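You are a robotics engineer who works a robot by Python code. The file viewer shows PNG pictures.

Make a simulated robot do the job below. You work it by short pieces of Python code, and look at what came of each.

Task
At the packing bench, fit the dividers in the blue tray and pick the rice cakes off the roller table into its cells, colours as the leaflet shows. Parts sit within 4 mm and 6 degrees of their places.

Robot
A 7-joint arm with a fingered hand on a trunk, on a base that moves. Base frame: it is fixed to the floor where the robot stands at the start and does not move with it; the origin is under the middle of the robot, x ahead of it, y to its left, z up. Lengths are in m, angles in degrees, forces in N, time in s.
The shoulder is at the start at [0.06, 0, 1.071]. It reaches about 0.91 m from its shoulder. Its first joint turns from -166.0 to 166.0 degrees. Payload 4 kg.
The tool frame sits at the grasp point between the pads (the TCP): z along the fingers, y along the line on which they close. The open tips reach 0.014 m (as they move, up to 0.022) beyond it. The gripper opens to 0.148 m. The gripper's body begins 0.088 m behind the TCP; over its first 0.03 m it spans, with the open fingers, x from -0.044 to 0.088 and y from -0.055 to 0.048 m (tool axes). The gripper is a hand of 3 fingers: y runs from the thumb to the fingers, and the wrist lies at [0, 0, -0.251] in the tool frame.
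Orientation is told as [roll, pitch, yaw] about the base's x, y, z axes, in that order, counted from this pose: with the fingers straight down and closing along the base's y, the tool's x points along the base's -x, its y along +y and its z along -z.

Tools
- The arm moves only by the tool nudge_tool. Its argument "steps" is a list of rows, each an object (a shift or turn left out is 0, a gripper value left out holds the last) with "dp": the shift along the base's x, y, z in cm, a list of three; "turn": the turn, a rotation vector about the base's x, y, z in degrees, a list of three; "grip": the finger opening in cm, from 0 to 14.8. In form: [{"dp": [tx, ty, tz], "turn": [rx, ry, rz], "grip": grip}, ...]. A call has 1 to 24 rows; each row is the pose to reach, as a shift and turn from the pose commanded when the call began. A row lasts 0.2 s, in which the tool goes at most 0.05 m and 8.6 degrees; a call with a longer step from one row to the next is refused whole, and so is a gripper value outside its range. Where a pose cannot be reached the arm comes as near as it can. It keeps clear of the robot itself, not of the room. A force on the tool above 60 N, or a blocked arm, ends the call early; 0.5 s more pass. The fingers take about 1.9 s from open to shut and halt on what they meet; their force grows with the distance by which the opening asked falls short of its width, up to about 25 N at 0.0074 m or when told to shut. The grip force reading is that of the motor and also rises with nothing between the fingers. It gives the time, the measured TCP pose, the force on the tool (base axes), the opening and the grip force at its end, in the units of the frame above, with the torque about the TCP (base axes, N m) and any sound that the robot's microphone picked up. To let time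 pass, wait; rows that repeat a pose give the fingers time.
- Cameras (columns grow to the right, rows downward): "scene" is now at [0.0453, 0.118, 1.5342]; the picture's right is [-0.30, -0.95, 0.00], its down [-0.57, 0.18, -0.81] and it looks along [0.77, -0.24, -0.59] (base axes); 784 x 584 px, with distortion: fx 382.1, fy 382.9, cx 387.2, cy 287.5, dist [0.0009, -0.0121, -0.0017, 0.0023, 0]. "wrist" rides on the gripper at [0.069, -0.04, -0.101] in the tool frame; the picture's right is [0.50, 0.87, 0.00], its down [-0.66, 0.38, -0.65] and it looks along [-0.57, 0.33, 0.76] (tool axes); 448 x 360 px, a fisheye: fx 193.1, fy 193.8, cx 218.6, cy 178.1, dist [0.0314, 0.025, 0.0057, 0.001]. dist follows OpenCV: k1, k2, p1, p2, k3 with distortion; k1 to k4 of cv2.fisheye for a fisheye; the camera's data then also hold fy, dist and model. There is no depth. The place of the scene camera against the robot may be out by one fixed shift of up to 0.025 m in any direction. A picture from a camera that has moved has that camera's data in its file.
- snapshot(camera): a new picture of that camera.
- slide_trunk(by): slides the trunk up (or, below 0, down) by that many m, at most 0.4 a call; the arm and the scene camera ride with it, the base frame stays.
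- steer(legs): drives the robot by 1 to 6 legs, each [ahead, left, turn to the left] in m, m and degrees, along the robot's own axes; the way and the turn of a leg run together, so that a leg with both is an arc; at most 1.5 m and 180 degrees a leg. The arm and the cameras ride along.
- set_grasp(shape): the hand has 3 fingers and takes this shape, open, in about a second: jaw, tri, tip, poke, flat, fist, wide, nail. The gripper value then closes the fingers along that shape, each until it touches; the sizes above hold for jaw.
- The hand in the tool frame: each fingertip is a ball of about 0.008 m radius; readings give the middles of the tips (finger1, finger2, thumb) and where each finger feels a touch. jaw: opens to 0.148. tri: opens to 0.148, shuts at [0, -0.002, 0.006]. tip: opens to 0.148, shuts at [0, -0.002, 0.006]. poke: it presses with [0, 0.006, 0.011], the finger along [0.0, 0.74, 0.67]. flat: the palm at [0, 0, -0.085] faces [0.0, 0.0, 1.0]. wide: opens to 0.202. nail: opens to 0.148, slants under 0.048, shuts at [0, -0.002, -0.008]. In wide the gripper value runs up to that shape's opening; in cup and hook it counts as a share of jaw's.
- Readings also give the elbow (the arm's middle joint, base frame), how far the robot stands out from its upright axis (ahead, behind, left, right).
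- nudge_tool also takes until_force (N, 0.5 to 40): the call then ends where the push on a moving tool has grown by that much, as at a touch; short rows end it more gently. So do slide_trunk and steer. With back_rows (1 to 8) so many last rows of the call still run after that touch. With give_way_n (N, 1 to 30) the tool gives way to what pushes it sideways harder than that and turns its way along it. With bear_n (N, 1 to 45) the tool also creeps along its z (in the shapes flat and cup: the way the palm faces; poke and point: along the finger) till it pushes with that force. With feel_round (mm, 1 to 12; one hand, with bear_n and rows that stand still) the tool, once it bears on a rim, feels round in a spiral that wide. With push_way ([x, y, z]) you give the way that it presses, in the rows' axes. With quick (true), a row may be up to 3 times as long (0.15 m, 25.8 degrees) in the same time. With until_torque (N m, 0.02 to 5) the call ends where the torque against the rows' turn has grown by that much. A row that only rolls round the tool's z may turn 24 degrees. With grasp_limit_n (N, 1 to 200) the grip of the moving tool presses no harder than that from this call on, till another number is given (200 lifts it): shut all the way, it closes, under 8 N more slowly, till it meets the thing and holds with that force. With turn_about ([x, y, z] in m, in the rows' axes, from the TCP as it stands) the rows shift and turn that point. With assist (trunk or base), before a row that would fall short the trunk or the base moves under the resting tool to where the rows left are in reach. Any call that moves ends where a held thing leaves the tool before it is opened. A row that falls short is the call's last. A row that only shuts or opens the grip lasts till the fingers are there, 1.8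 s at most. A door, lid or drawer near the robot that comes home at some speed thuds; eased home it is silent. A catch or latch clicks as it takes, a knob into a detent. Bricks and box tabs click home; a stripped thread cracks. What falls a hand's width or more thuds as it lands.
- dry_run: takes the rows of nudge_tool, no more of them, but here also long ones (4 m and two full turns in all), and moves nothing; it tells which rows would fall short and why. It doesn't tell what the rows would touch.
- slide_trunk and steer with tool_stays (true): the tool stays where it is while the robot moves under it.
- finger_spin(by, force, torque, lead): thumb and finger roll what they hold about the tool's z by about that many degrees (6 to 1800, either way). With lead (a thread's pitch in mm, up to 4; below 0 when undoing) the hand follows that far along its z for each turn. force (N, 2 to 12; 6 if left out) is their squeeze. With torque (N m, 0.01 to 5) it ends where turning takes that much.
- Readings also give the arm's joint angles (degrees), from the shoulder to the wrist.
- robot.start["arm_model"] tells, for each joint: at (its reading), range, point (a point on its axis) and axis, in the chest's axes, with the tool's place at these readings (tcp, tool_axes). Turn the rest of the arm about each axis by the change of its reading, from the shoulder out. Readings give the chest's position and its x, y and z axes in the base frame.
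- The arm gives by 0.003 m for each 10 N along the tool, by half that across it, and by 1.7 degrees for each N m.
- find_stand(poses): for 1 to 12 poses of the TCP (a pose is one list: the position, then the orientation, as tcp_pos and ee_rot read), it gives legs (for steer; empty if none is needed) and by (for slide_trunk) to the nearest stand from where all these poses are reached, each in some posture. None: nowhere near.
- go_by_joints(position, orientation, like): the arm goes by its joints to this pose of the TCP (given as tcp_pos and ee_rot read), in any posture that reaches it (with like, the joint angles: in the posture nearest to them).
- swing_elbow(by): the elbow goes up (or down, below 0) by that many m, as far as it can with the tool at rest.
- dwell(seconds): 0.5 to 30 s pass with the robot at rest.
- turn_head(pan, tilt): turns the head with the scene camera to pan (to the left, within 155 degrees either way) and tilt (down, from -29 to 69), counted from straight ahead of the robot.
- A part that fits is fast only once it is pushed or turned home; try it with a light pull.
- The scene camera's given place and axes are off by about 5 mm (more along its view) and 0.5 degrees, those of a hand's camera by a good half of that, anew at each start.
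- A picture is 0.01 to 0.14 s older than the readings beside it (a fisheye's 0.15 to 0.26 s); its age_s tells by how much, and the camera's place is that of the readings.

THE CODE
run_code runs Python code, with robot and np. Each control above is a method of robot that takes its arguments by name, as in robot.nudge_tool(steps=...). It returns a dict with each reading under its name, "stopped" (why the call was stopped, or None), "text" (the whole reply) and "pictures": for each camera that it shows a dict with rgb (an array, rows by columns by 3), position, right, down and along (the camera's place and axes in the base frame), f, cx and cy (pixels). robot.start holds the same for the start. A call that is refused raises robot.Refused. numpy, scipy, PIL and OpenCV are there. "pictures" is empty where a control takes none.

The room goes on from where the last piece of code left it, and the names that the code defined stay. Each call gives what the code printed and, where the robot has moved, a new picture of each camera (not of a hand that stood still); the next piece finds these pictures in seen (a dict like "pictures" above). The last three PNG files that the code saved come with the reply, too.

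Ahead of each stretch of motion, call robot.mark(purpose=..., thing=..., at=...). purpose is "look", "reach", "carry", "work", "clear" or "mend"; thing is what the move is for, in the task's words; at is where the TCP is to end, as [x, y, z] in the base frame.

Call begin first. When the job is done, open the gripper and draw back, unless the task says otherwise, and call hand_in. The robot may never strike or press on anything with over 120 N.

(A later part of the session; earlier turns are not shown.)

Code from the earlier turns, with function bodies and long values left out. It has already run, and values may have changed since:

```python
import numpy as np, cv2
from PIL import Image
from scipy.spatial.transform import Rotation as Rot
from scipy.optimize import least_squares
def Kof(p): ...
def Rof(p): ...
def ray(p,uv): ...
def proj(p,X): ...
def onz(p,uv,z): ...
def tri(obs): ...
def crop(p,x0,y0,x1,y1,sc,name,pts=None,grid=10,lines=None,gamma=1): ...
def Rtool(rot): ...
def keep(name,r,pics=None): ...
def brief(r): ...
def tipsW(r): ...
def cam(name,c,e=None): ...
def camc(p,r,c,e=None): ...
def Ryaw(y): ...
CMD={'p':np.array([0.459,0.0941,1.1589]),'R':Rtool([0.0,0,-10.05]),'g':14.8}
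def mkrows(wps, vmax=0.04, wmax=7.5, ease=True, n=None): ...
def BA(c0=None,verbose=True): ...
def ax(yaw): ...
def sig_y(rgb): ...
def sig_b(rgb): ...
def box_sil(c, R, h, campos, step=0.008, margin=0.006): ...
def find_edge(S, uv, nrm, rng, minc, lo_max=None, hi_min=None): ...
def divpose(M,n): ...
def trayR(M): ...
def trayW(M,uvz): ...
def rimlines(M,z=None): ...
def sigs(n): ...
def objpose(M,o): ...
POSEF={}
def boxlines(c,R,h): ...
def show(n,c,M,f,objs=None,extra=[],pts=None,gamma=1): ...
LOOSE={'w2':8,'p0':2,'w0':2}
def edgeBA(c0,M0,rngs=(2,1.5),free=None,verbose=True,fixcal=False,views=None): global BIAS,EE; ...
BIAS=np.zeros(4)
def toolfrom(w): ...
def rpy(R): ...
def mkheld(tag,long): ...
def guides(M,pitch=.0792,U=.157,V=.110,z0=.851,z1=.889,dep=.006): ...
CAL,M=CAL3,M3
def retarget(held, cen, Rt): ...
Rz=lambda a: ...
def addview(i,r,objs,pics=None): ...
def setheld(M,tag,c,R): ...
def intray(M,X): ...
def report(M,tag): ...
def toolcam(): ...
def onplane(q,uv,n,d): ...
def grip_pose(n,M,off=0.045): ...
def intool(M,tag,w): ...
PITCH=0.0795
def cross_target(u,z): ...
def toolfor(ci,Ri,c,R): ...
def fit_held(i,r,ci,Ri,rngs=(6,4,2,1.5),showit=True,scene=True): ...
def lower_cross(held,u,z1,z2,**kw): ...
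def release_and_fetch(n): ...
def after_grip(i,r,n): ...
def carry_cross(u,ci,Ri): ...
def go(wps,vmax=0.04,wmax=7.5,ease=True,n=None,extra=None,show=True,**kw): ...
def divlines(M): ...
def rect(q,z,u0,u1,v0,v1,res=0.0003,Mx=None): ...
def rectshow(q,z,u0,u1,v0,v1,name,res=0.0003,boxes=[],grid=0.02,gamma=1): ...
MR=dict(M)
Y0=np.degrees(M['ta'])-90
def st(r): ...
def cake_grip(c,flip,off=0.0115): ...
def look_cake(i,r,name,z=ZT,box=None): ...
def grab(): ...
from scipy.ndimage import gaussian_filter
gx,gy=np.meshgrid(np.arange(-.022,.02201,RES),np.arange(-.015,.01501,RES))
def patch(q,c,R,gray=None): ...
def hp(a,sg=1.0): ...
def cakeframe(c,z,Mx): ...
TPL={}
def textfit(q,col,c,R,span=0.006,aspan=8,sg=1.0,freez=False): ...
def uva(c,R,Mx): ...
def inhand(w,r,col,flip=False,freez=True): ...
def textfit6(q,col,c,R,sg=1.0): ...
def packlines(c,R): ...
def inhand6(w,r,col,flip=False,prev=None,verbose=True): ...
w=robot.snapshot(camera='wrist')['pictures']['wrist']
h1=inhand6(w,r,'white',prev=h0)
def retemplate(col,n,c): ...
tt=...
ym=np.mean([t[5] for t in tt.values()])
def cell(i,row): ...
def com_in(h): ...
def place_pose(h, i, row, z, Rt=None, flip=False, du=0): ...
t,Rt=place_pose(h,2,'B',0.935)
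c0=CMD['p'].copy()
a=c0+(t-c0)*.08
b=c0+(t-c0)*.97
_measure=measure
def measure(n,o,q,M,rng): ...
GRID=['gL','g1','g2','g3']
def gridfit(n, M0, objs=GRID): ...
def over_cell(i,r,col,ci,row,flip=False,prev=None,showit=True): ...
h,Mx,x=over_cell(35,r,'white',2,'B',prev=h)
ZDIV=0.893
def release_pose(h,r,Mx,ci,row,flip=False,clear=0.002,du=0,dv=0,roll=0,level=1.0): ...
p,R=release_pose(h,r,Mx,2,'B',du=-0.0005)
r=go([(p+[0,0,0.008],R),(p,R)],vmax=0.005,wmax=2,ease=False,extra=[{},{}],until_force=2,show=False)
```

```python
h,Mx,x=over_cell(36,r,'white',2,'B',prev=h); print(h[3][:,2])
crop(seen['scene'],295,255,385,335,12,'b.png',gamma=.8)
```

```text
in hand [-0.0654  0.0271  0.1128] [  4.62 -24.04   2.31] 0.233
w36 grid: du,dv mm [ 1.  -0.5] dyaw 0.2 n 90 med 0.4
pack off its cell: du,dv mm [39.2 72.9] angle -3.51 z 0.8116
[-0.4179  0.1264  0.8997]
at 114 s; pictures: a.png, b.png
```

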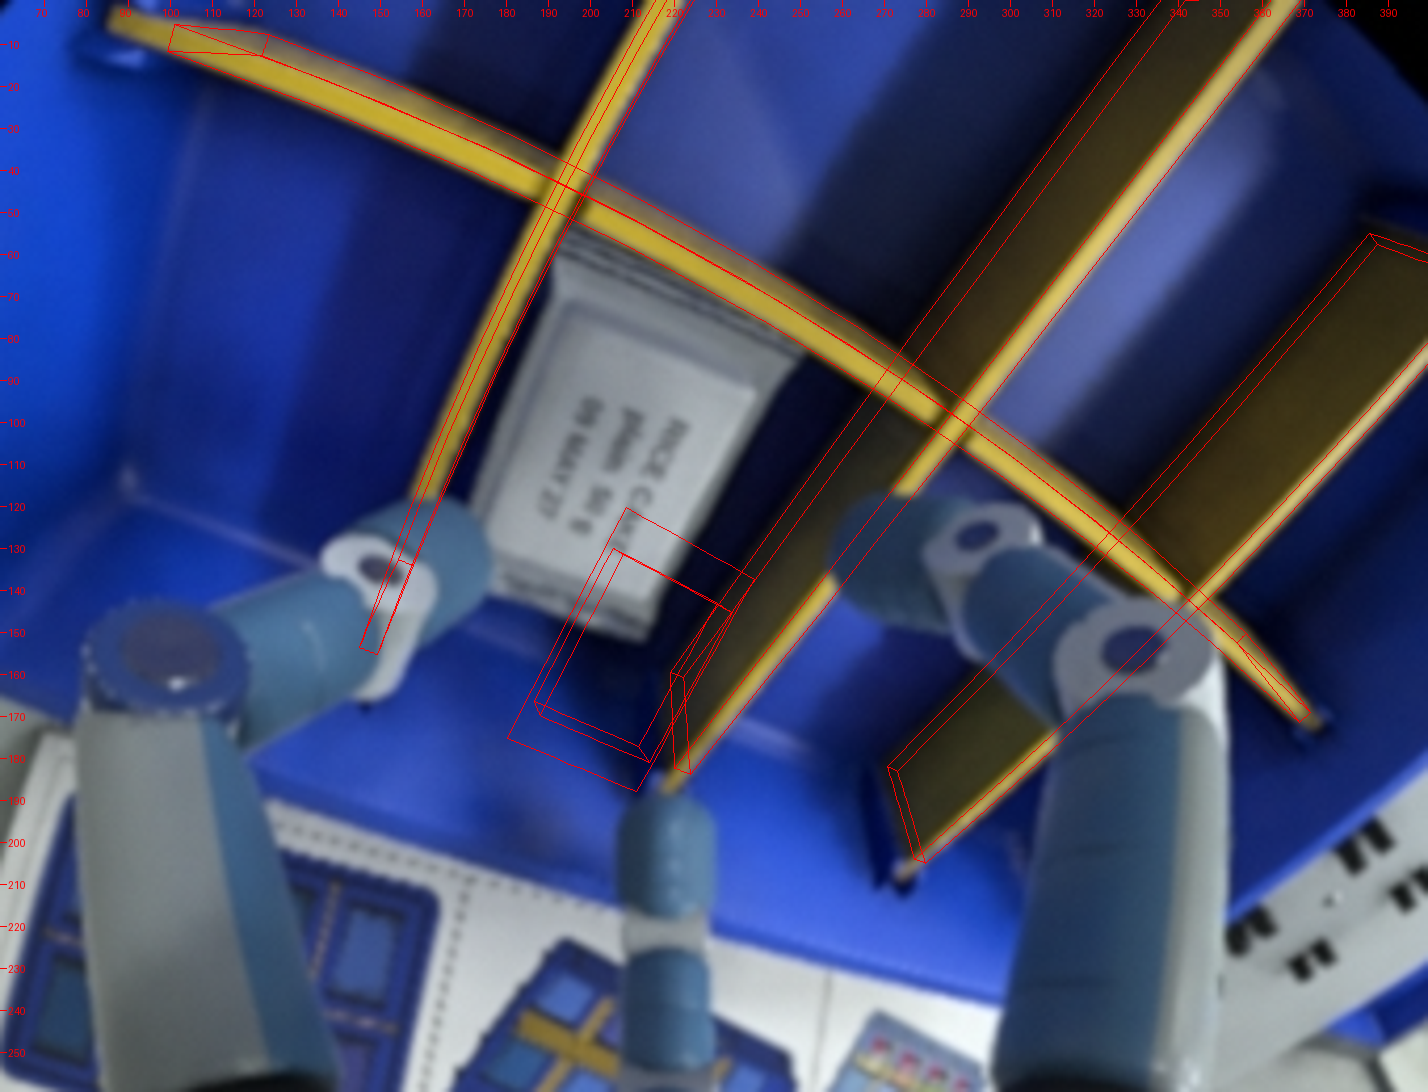

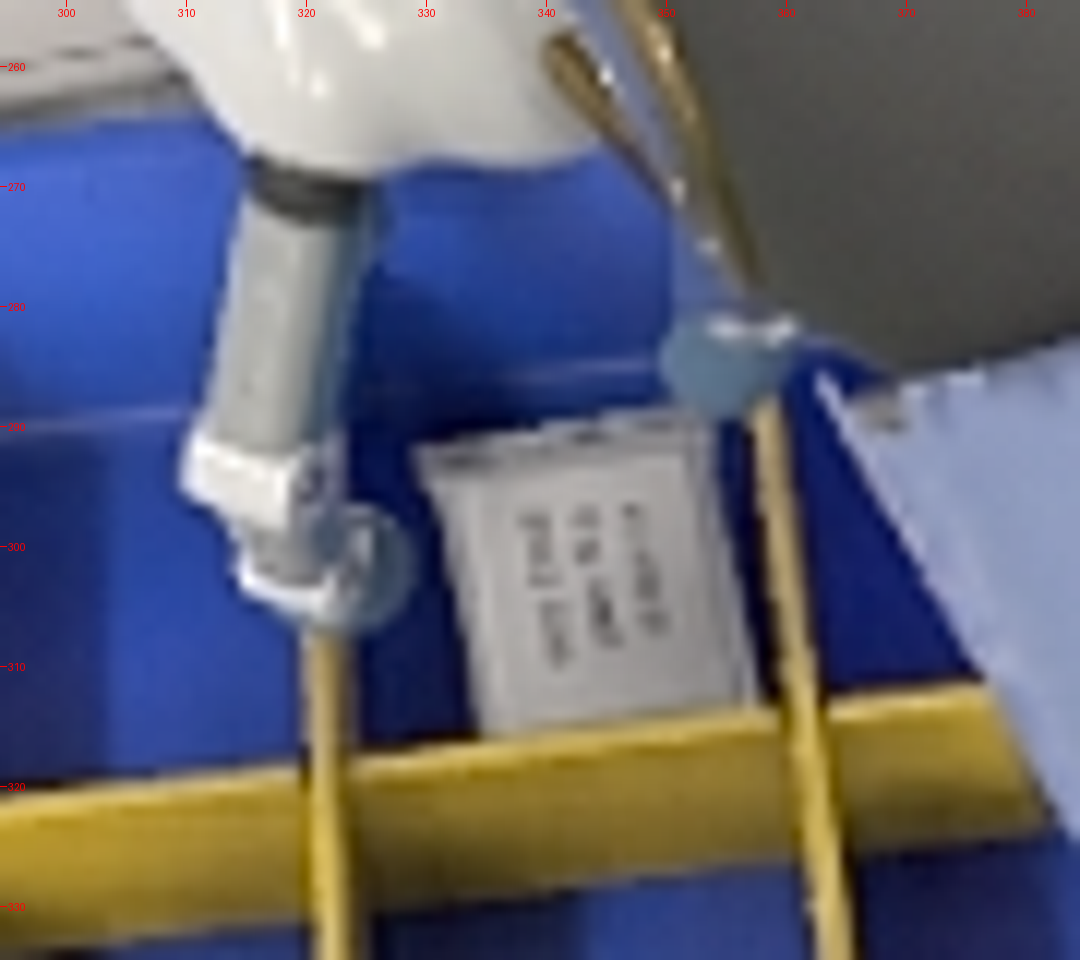

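```python
print({k:r[k] for k in r if k not in('pictures','text')})
s1=robot.snapshot(camera='wrist'); s2=robot.snapshot(camera='scene')
print(s1.keys(), s1['pictures']['wrist'].keys())
Image.fromarray(s1['pictures']['wrist']['rgb']).resize((1344,1080),Image.LANCZOS).save('a.png')
Image.fromarray(s2['pictures']['scene']['rgb']).resize((1568,1168),Image.LANCZOS).save('b.png')
```

```text
{'stopped': 'stopped in row 3: the held thing left the tool; the commanded pose is now the measured one', 'time_s': 114.1, 'tcp_pos': [0.7202, 0.036, 0.9289], 'ee_rot': [2.6, -1.8, -10.9], 'force': [0.4, -0.4, -0.1], 'torque': [0.0, 0.0, -0.02], 'width': 0.0658, 'grip_force': 0.0, 'shape': 'jaw', 'fingertips': [[0.0351, 0.0195, 0.0058], [-0.0335, 0.0199, 0.0049], [-0.0007, -0.0403, 0.0046]], 'joint angles': [-32.2, 36.1, -17.6, 88.5, 14.9, 55.0, -79.8], 'elbow': [0.4183, 0.0149, 1.3245], "joints allow a turn about the tool's z of": [280.0, -140.0], 'trunk travel left (down, up)': [-0.508, 0.082], 'robot x, y, heading': [0.1421, -0.051, -10.4], 'stands out': [0.618, 0.348, 0.326, 0.315], 'chest position': [0.1456, -0.0489, 1.0721], 'chest axes': [[0.9836, -0.1802, -0.0001], [0.1802, 0.9836, -0.0001], [0.0001, 0.0, 1.0]], 'head pan, tilt': [-8.1, 49.9], 'stopped in row 3': 'the held thing left the tool; the commanded pose is now the measured one'}
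dict_keys(['stopped', 'text', 'taken', 'pictures']) dict_keys(['position', 'right', 'down', 'along', 'f', 'cx', 'cy', 'fy', 'dist', 'model', 'age_s', 'rgb'])
at 114 s; pictures: a.png, b.png
```

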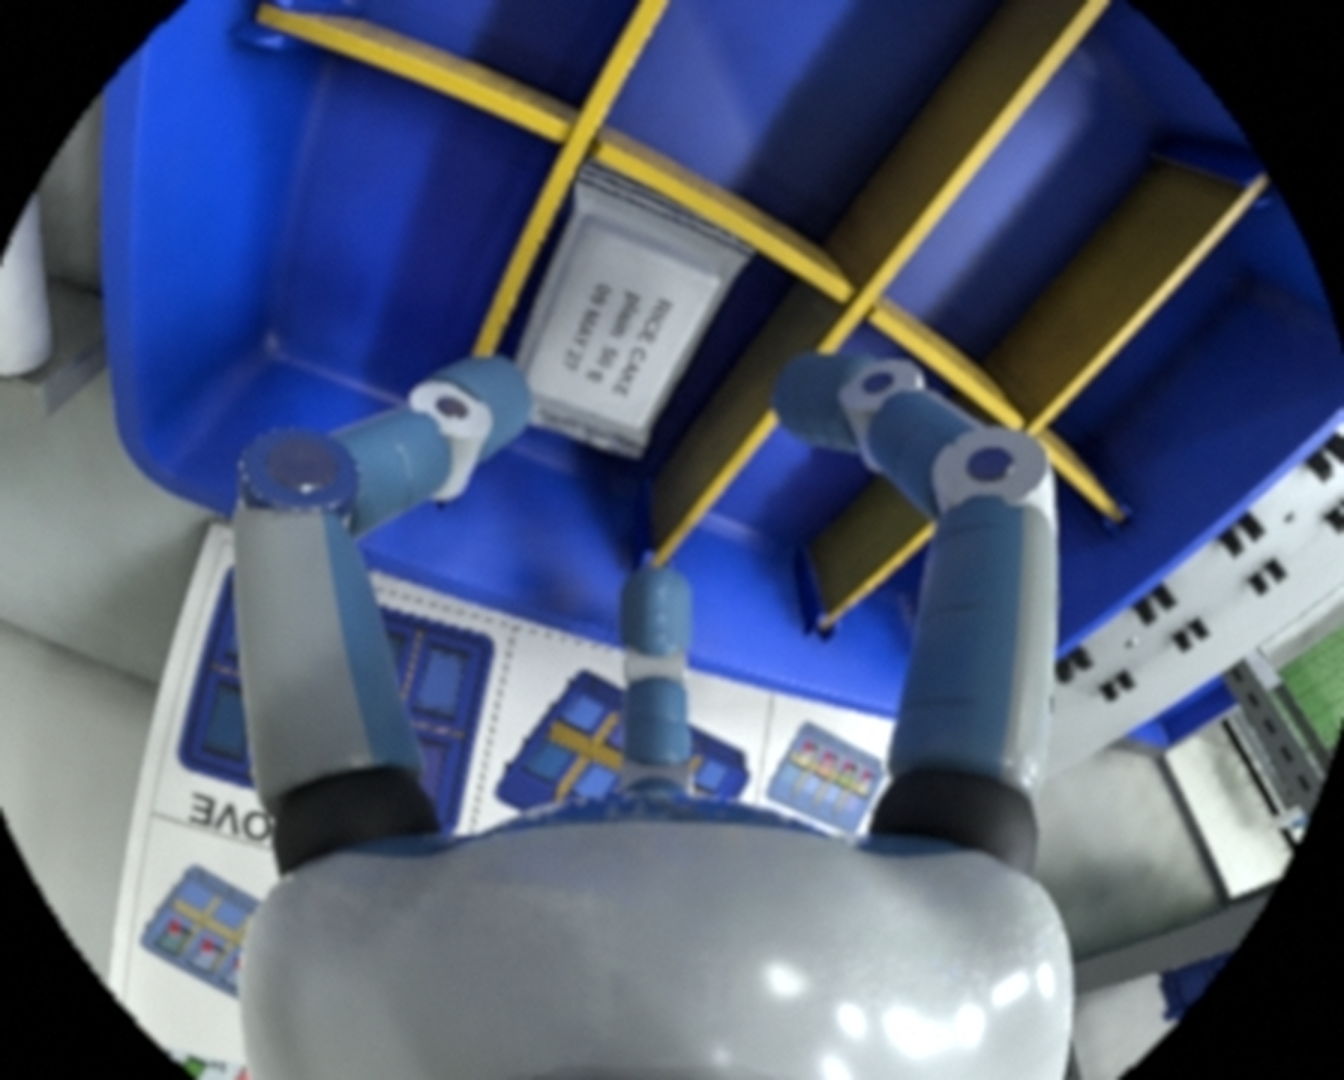

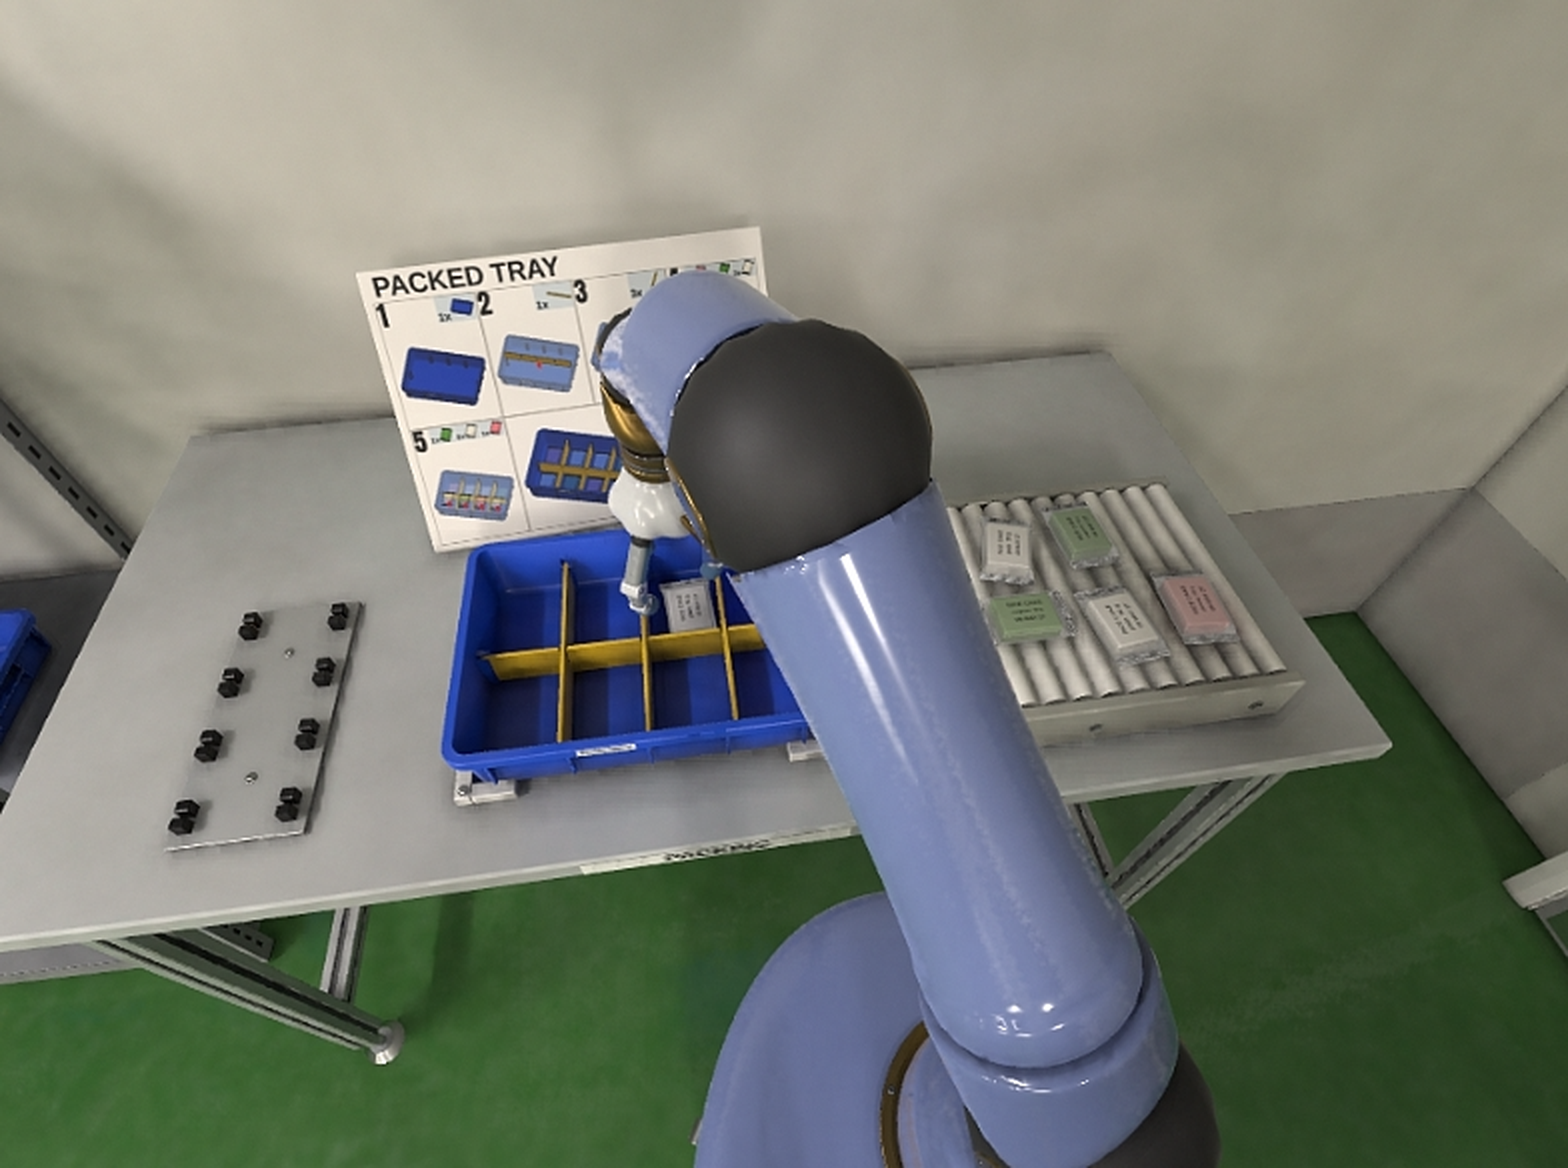

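```python
CMD['p']=np.array(r['tcp_pos']); CMD['R']=Rtool(r['ee_rot']); CMD['g']=6.5
addview(37,r,GRID,pics={'wrist':s1['pictures']['wrist'],'scene':s2['pictures']['scene']})
Mx=gridfit('w37',M); Mp=gridfit('p37',M)
for n,MM in(('w37',Mx),('p37',Mp)):
    q=cam(n,CAL)
    for z in(0.865,0.867,0.869):
        c,R,sc=textfit(q,'white',*cakeframe((*cell(2,'B'),0),z,MM),span=.009)
        x=uva(c,R,MM); print(n,z,np.round((x[:2]-cell(2,'B'))*1000,1),round(x[2],1),round(sc,3))
q=cam('w37',CAL)
c,R,sc=textfit(q,'white',*cakeframe((*cell(2,'B'),0),0.867,Mx),span=.009)
show('w37',CAL,Mx,(120,10,330,200,6,'a.png'),extra=packlines(c,R))
c2,R2,sc=textfit(cam('p37',CAL),'white',*cakeframe((*cell(2,'B'),0),0.867,Mp),span=.009)
show('p37',CAL,Mp,(300,265,390,345,12,'b.png'),extra=packlines(c2,R2))
```

```text
w37 grid: du,dv mm [ 1.  -0.5] dyaw 0.21 n 97 med 0.38
p37 grid: du,dv mm [-0.1 -0. ] dyaw 0.14 n 122 med 0.1
w37 0.865 [-6.9 -5. ] 4.4 0.977
w37 0.867 [-7.3 -5.9] 4.4 0.984
w37 0.869 [-7.7 -6.7] 4.3 0.984
p37 0.865 [-7.1 -4.1] 4.2 0.916
p37 0.867 [-7.1 -5.6] 4.2 0.915
p37 0.869 [-7.2 -7.2] 4.2 0.914
at 114 s; pictures: a.png, b.png
```

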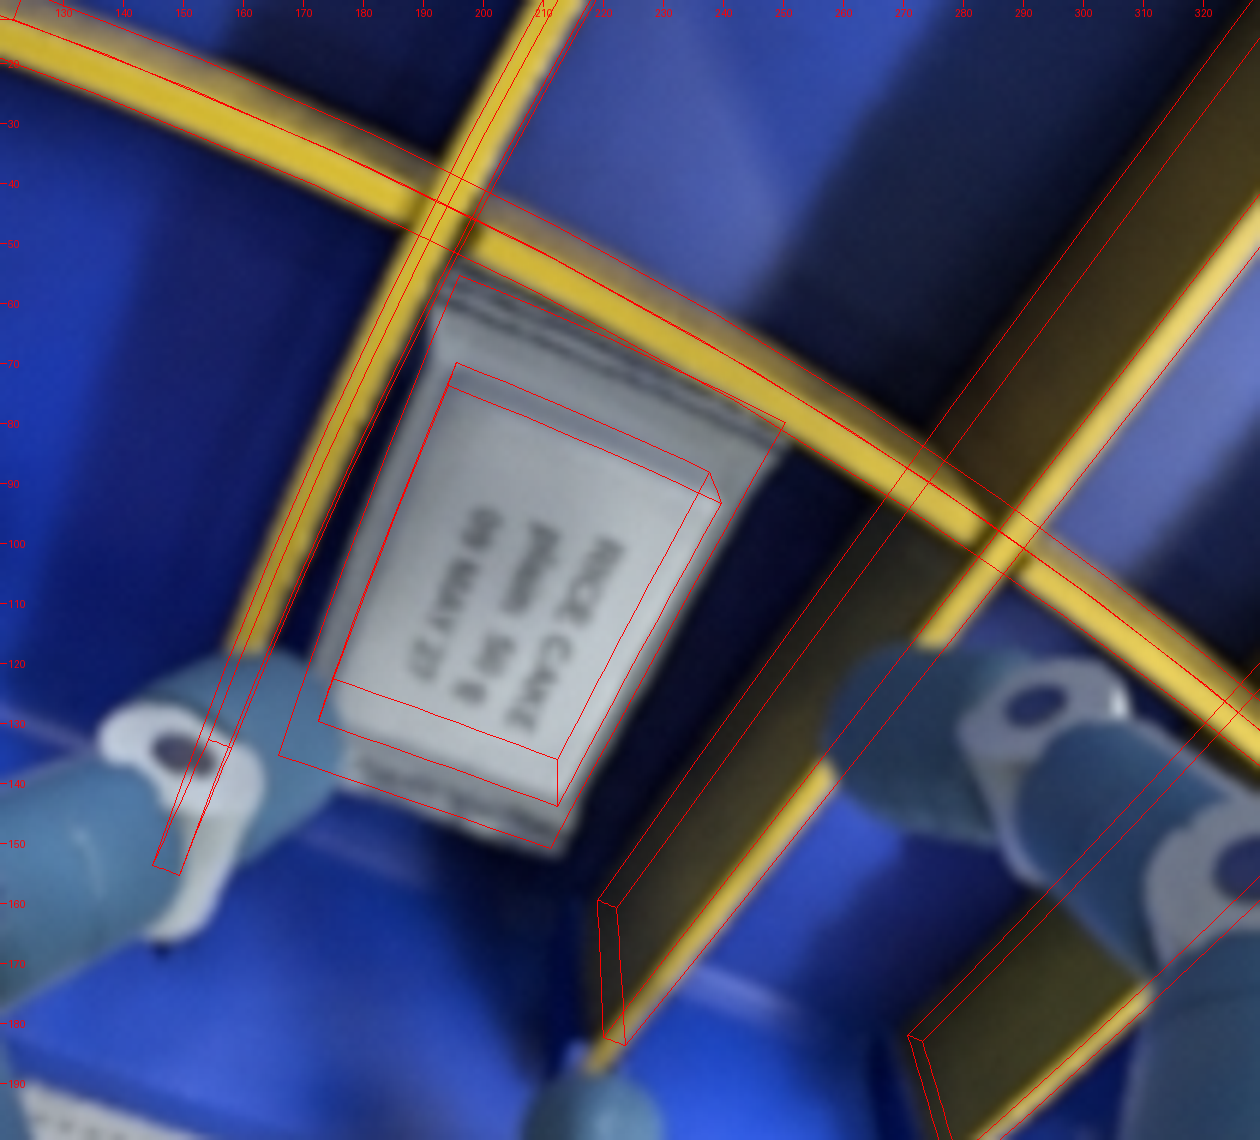

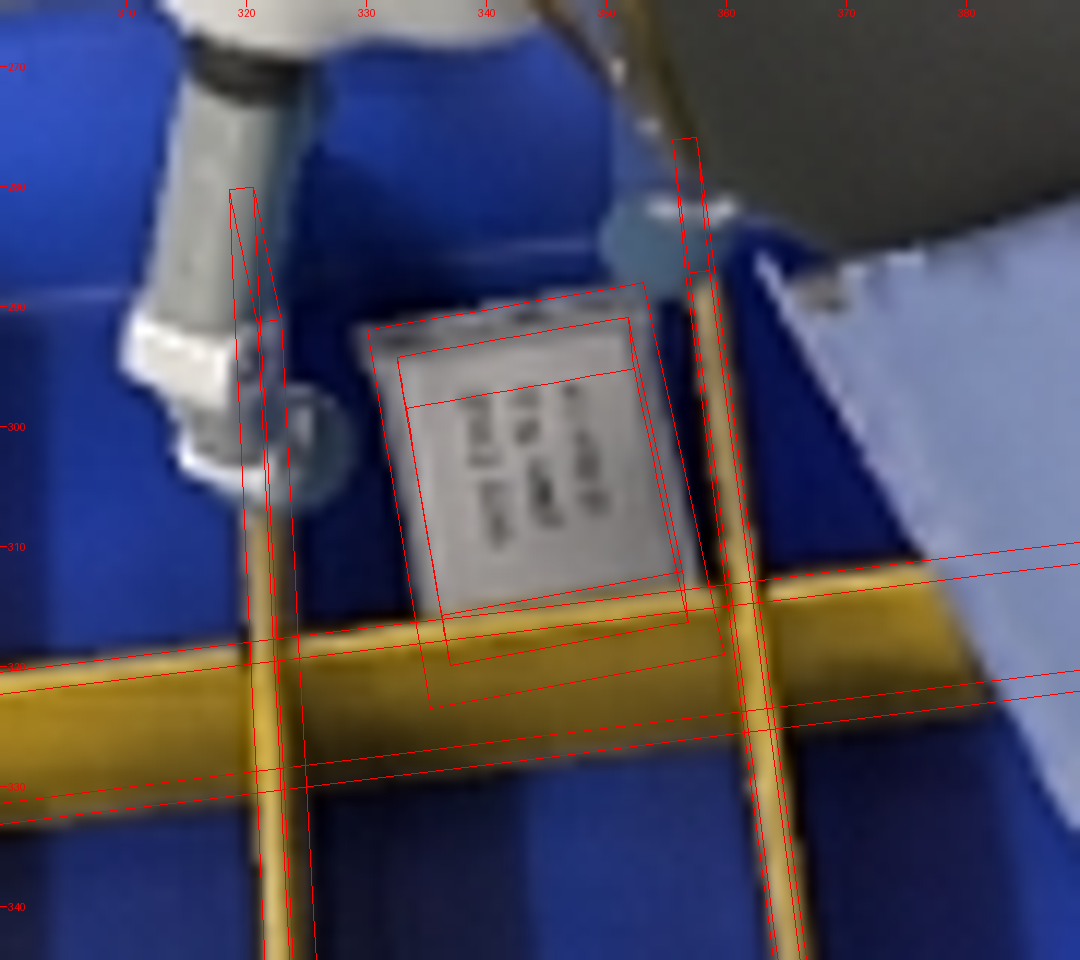

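```python
off=np.array([-.0072,-.0057]); ang=4.3
pp=trayW(Mx,list(cell(2,'B')+off+[.007,0])+[0])[0]
robot.mark(purpose='mend',thing='white rice cake in back cell 3',at=[float(pp[0]),float(pp[1]),0.885])
YM=np.degrees(Mx['ta'])-90
r=go([([pp[0],pp[1],0.915],YM+ang,1.5),([pp[0],pp[1],0.897],YM+ang,0.4)],n=6,extra=[{}],until_force=None) if False else None
r=go([([pp[0],pp[1],0.917],YM+ang,1.5),([pp[0],pp[1],0.900],YM+ang,0.4)],vmax=0.006,n=6,extra=[{}])
st(r)
r=go([([pp[0],pp[1],0.880],YM+ang)],vmax=0.003,ease=False,until_force=2.0)
st(r)
```

```text
{'time_s': 116.0, 'tcp_pos': [0.7144, 0.0291, 0.8995], 'ee_rot': [0.2, 0.2, -5.9], 'force': [0.5, 1.1, 0.3], 'torque': [0.02, 0.01, -0.03], 'width': 0.0081, 'grip_force': 1.0, 'fingertips': [[0.0061, 0.0031, 0.0038], [-0.0067, 0.0038, 0.0031], [-0.0001, -0.0078, 0.0039]], 'joint angles': [-31.4, 39.1, -16.4, 88.7, 12.9, 54.1, -83.6], 'stopped': None}
[]
cmd [0.7137 0.0283 0.9   ] err mm [ 0.7  0.8 -0.5]
116.0 w 0.0081 F 1.0 force [0.5, 1.1, 0.3] tips [[0.0061, 0.0031, 0.0038], [-0.0067, 0.0038, 0.0031], [-0.0001, -0.0078, 0.0039]] touch None
{'time_s': 117.6, 'tcp_pos': [0.7146, 0.0281, 0.8903], 'ee_rot': [0.2, 0.2, -5.9], 'force': [-0.7, -0.8, -0.2], 'torque': [-0.01, 0.0, 0.04], 'width': 0.0044, 'grip_force': 0.1, 'fingertips': [[0.0095, 0.0052, 0.0063], [-0.0076, 0.0051, 0.006], [0.0003, -0.0098, 0.006]], 'joint angles': [-31.1, 40.1, -16.0, 89.0, 13.0, 52.9, -83.7], 'stopped': "stopped in row 6: the force on the tool changed by as much as was asked; the commanded pose now lies on the row's line, as far along as the tool got"}
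[]
cmd [0.7137 0.0283 0.8903] err mm [ 0.9 -0.2  0. ]
117.6 w 0.0044 F 0.1 force [-0.7, -0.8, -0.2] tips [[0.0095, 0.0052, 0.0063], [-0.0076, 0.0051, 0.006], [0.0003, -0.0098, 0.006]] touch None
at 118 s; pictures: scene, wrist
```

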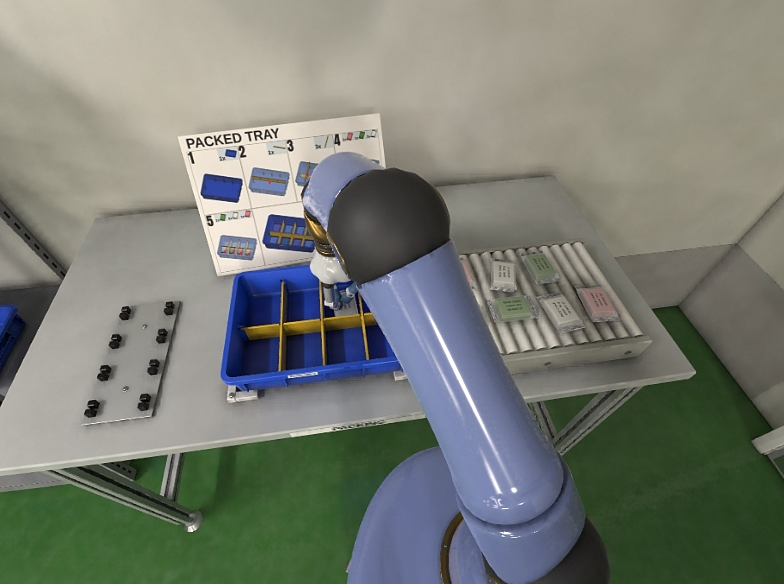

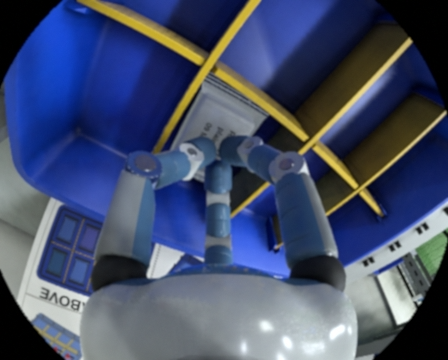

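```python
r=robot.nudge_tool(steps=[{'dp':[0,0,0]}]*4,bear_n=3)
print(r['text']); 
```

```text
time_s: 118.5
tcp_pos: [0.7142, 0.0284, 0.8885]
ee_rot: [0.2, 0.1, -5.9]
force: [-0.4, 0.7, 3.5]
mean force: [-0.17, -0.49, 1.97]
torque: [0.01, -0.02, 0.01]
width: 0.0049
grip_force: 0.0
shape: jaw
fingertips: [[0.0079, 0.0047, 0.0059], [-0.0076, 0.0051, 0.006], [0.0003, -0.0098, 0.006]]
touch: [[0.0069, 0.0042, 0.0154], [-0.0075, 0.0021, 0.0153], [-0.0007, -0.0104, 0.0154]]
joint angles: [-31.1, 40.2, -15.9, 89.0, 13.1, 52.7, -83.7]
elbow: [0.4336, 0.0185, 1.3069]
joints allow a turn about the tool's z of: [290.0, -140.0]
trunk travel left (down, up): [-0.508, 0.082]
robot x, y, heading: [0.1421, -0.0511, -10.4]
stands out: [0.597, 0.348, 0.326, 0.315]
chest position: [0.1455, -0.0489, 1.0721]
chest axes: [[0.9836, -0.1802, 0.0001], [0.1802, 0.9836, -0.0001], [-0.0001, 0.0001, 1.0]]
head pan, tilt: [-8.1, 50.0]
at 119 s; pictures: scene, wrist
```

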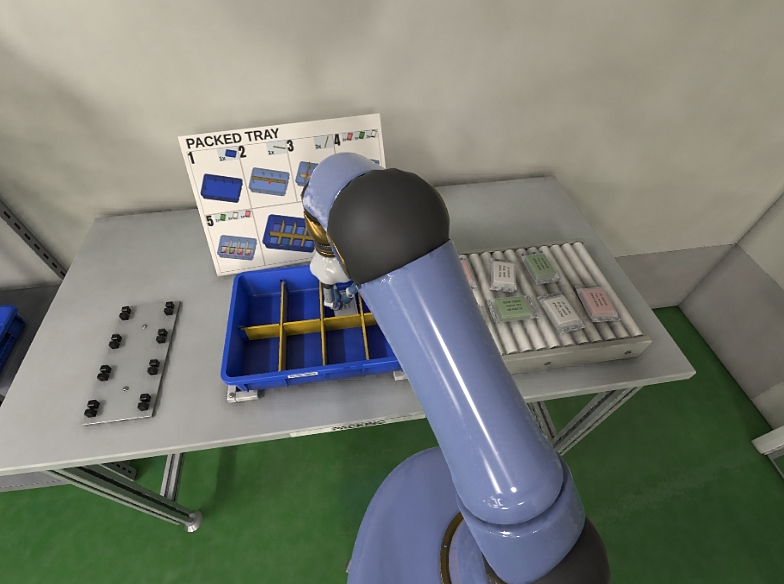

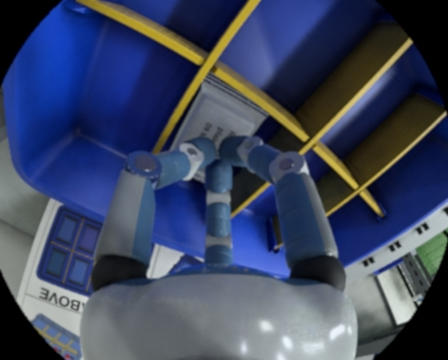

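```python
def slide_rows(r,cen,d,dang,n=4):
    # cen: pack middle (world xy), d: shift in tray u,v ; dang deg
    t=np.array(r['tcp_pos']); D=trayR(M)@np.array([0,0,0.]); D=trayW(M,[d[0],d[1],0])[0]-trayW(M,[0,0,0])[0]
    c=np.array([cen[0],cen[1],t[2]]); rows=[]
    for s in np.linspace(0,1,n+1)[1:]:
        p=c+s*D+Rz(np.radians(dang*s))@(t-c)
        rows.append({'dp':[round(float(x),3) for x in (p-t)*100],'turn':[0,0,round(float(dang*s),2)]})
    return rows
cen=trayW(Mx,list(cell(2,'B')+off)+[0])[0]
rows=slide_rows(r,cen,-off*1.05,-4.3); print(rows)
t=np.array(r['tcp_pos'])+np.array(rows[-1]['dp'])/100
robot.mark(purpose='mend',thing='white rice cake in back cell 3',at=[float(x) for x in t])
r=robot.nudge_tool(steps=rows+[rows[-1]],bear_n=3)
print(r['text'])
```

```text
[{'dp': [0.194, 0.156, 0.0], 'turn': [0, 0, -1.07]}, {'dp': [0.388, 0.312, 0.0], 'turn': [0, 0, -2.15]}, {'dp': [0.581, 0.467, 0.0], 'turn': [0, 0, -3.22]}, {'dp': [0.775, 0.623, 0.0], 'turn': [0, 0, -4.3]}]
time_s: 119.7
tcp_pos: [0.723, 0.0333, 0.8902]
ee_rot: [-0.1, 0.1, -10.0]
force: [0.0, -1.2, 3.3]
torque: [-0.04, 0.04, -0.03]
width: 0.0039
grip_force: 0.0
shape: jaw
fingertips: [[0.009, 0.0051, 0.0064], [-0.0096, 0.005, 0.0059], [0.0002, -0.0095, 0.0061]]
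touch: [-, -, [-0.0007, -0.0116, 0.0144]]
joint angles: [-31.9, 41.6, -16.8, 86.6, 13.6, 54.0, -79.3]
elbow: [0.4391, 0.0233, 1.3012]
joints allow a turn about the tool's z of: [280.0, -140.0]
trunk travel left (down, up): [-0.508, 0.082]
robot x, y, heading: [0.1421, -0.0511, -10.4]
stands out: [0.603, 0.348, 0.326, 0.315]
chest position: [0.1454, -0.0489, 1.0721]
chest axes: [[0.9836, -0.1802, 0.0001], [0.1802, 0.9836, 0.0], [-0.0001, 0.0001, 1.0]]
head pan, tilt: [-8.1, 50.0]
at 120 s; pictures: scene, wrist
```

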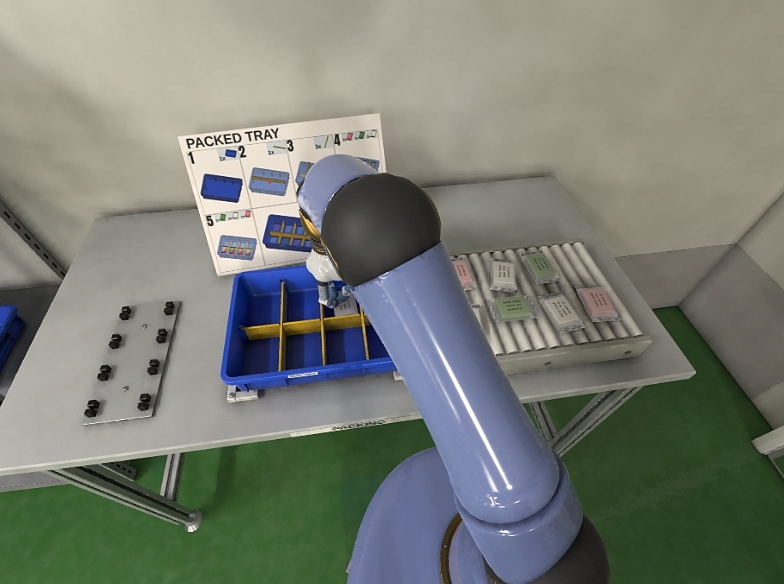

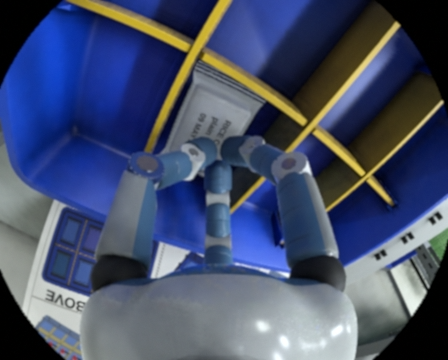

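```python
s1=robot.snapshot(camera='wrist'); s2=robot.snapshot(camera='scene')
addview(38,r,GRID,pics={'wrist':s1['pictures']['wrist'],'scene':s2['pictures']['scene']})
Mx8=gridfit('w38',M)
q=cam('w38',CAL)
c,R=cakeframe((*(cell(2,'B')+off),4.3),0.867,Mx8)
show('w38',CAL,Mx8,(120,10,330,200,6,'a.png'),extra=packlines(c,R))
c,R=cakeframe((*(cell(2,'B')+off),4.3),0.867,M)
show('p38',CAL,M,(300,265,390,345,12,'b.png'),extra=packlines(c,R))
```

```text
w38 grid: du,dv mm [-1.   0.8] dyaw -0.42 n 66 med 0.17
at 120 s; pictures: a.png, b.png
```

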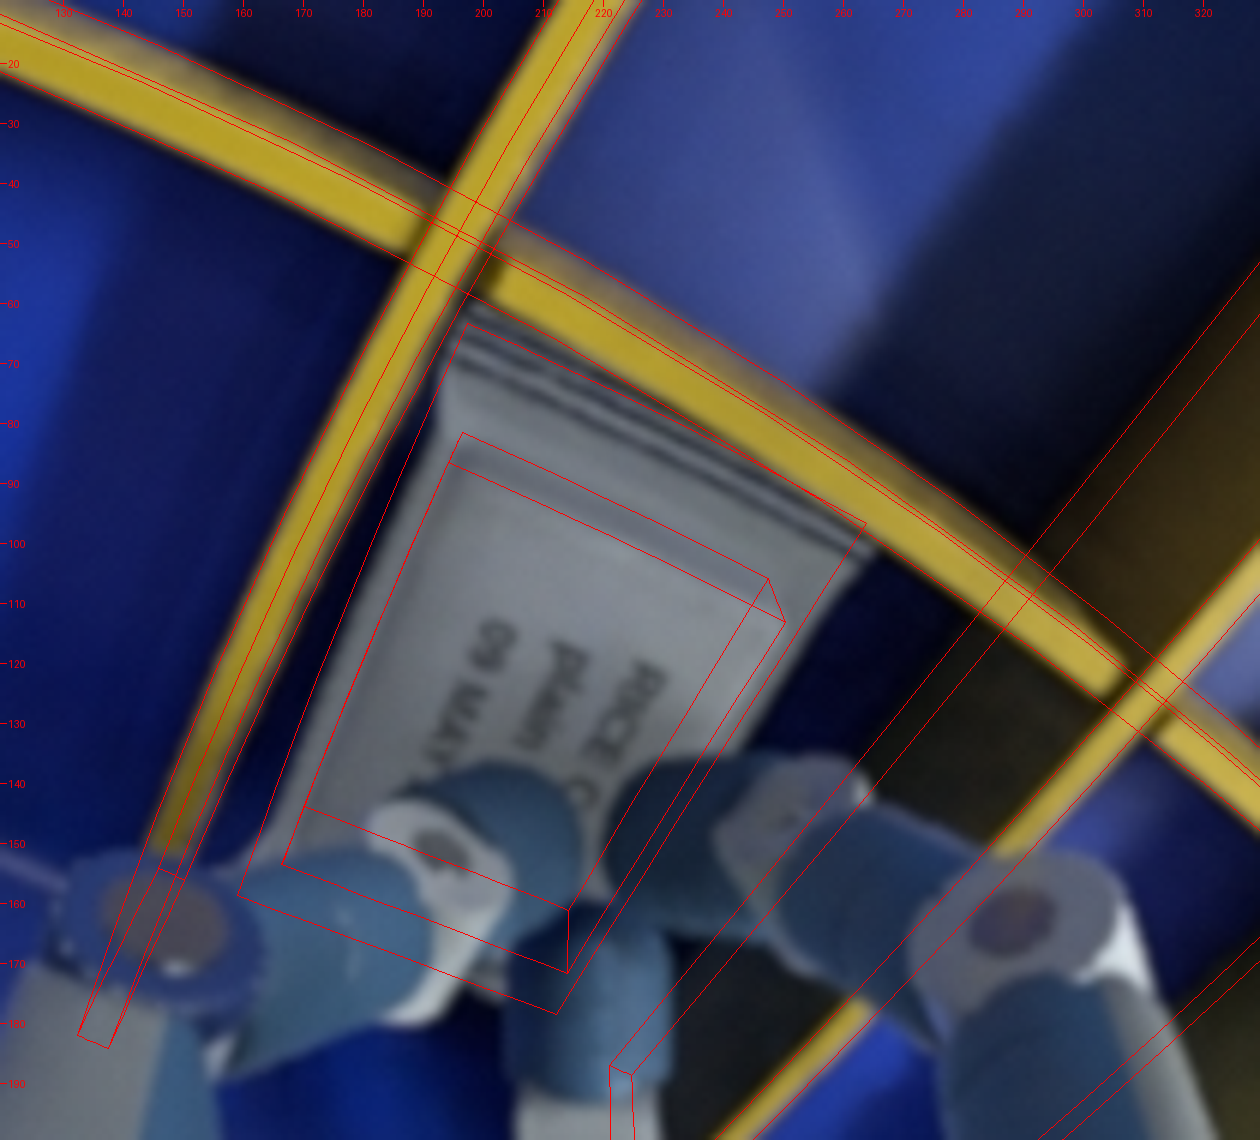

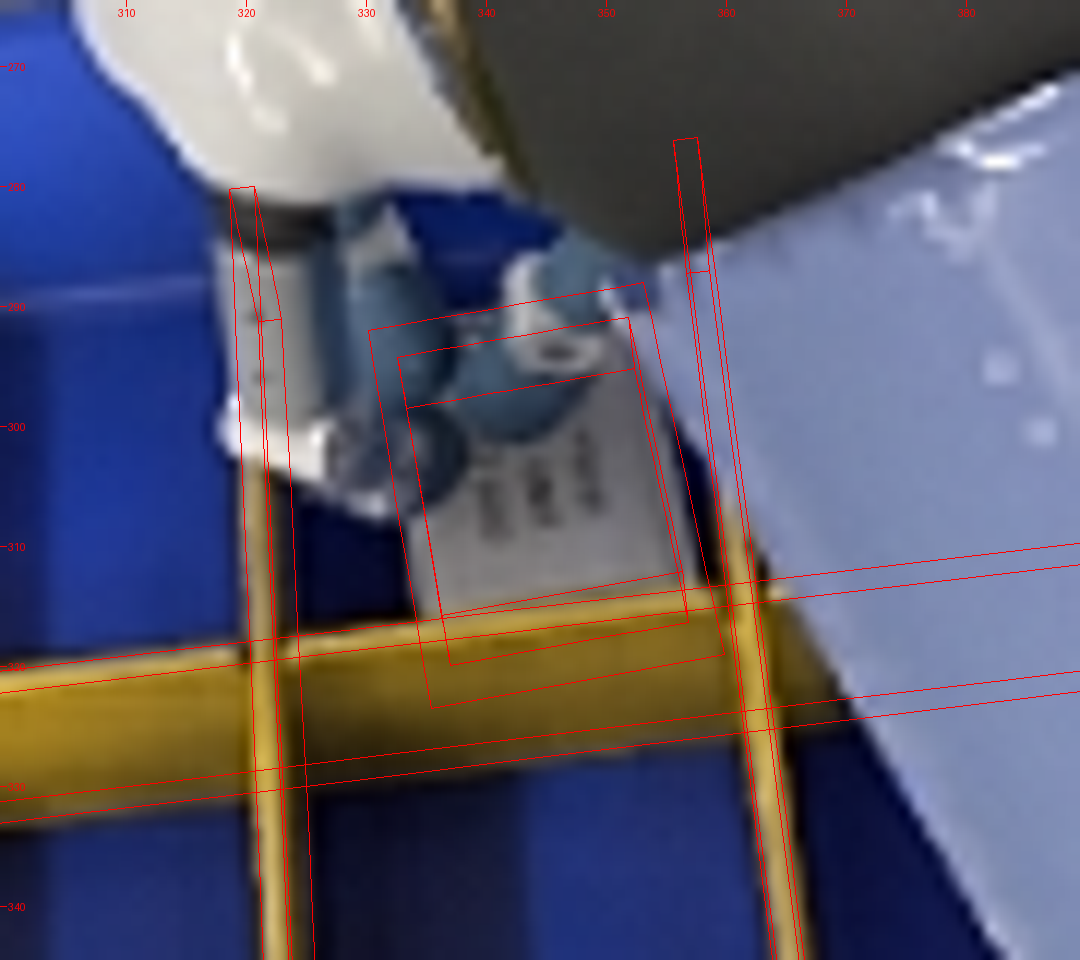

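```python
r=robot.dwell(seconds=0.6); print(r['text'])
```

```text
time_s: 120.3
tcp_pos: [0.7232, 0.0335, 0.8899]
ee_rot: [0.0, 0.1, -10.0]
force: [-0.3, 0.0, 3.4]
mean force: [-0.3, -0.49, 3.23]
torque: [0.02, -0.03, -0.03]
width: 0.0057
grip_force: 0.1
shape: jaw
fingertips: [[0.009, 0.0051, 0.0064], [-0.0096, 0.005, 0.0059], [-0.0003, -0.01, 0.006]]
touch: [[0.0081, 0.0041, 0.0156], [-0.0068, 0.0044, 0.0142], [-0.0007, -0.0109, 0.0147]]
joint angles: [-31.9, 41.6, -16.7, 86.6, 13.7, 53.9, -79.3]
elbow: [0.4391, 0.0233, 1.3012]
trunk travel left (down, up): [-0.508, 0.082]
robot x, y, heading: [0.1421, -0.0511, -10.4]
stands out: [0.604, 0.348, 0.326, 0.315]
chest position: [0.1455, -0.0489, 1.0721]
chest axes: [[0.9836, -0.1802, 0.0001], [0.1802, 0.9836, -0.0001], [-0.0001, 0.0001, 1.0]]
head pan, tilt: [-8.1, 50.0]
at 120 s; pictures: scene, wrist
```

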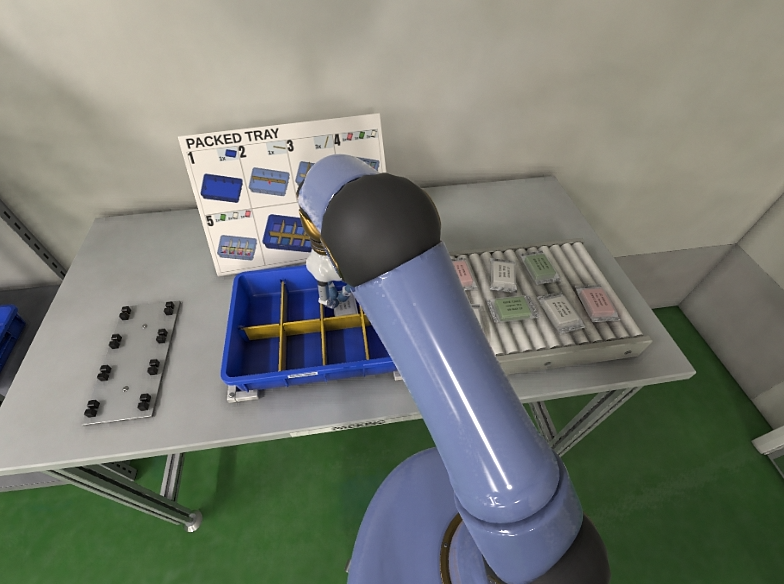

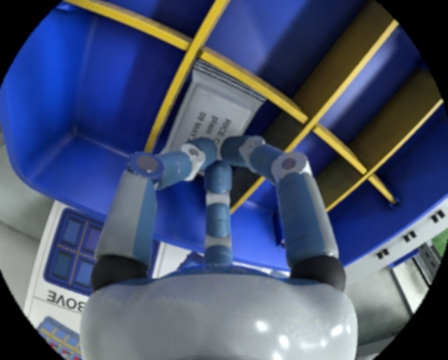

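```python
ev=trayW(M,[0,1,0])[0]-trayW(M,[0,0,0])[0]; eu=trayW(M,[1,0,0])[0]-trayW(M,[0,0,0])[0]
rows=[{'dp':[0,0,0]}]*3+[{'dp':[round(float(x),3) for x in ev*s]} for s in np.linspace(0,.6,7)[1:]]
t=np.array(r['tcp_pos'])+ev*.006
robot.mark(purpose='mend',thing='white rice cake in back cell 3',at=[float(x) for x in t])
r=robot.nudge_tool(steps=rows,bear_n=8)
print(r['text'])
s1=robot.snapshot(camera='wrist'); s2=robot.snapshot(camera='scene')
addview(39,r,GRID,pics={'wrist':s1['pictures']['wrist'],'scene':s2['pictures']['scene']})
Mx9=gridfit('w39',M)
c,R=cakeframe((*(cell(2,'B')+off),4.3),0.867,Mx9)
show('w39',CAL,Mx9,(120,10,330,200,6,'a.png'),extra=packlines(c,R))
```

```text
time_s: 122.6
tcp_pos: [0.7261, 0.0334, 0.888]
ee_rot: [0.0, 0.1, -9.9]
force: [-1.4, -0.3, 7.2]
torque: [0.01, 0.04, 0.02]
width: 0.0034
grip_force: 0.1
shape: jaw
fingertips: [[0.0076, 0.0046, 0.0062], [-0.008, 0.005, 0.0051], [-0.0003, -0.01, 0.006]]
touch: [[0.006, 0.0045, 0.0141], [-0.0067, 0.0044, 0.0154], [0.0002, -0.0113, 0.0146]]
joint angles: [-31.5, 42.4, -16.5, 85.1, 13.7, 54.6, -79.4]
elbow: [0.445, 0.0217, 1.3012]
joints allow a turn about the tool's z of: [280.0, -140.0]
trunk travel left (down, up): [-0.508, 0.082]
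robot x, y, heading: [0.1421, -0.0511, -10.4]
stands out: [0.608, 0.348, 0.326, 0.315]
chest position: [0.145, -0.0489, 1.0721]
chest axes: [[0.9836, -0.1802, 0.0005], [0.1802, 0.9836, 0.0], [-0.0005, 0.0001, 1.0]]
head pan, tilt: [-8.1, 50.0]
w39 grid: du,dv mm [-0.5  0.5] dyaw 0.05 n 83 med 0.24
at 123 s; pictures: scene, wrist, a.png
```

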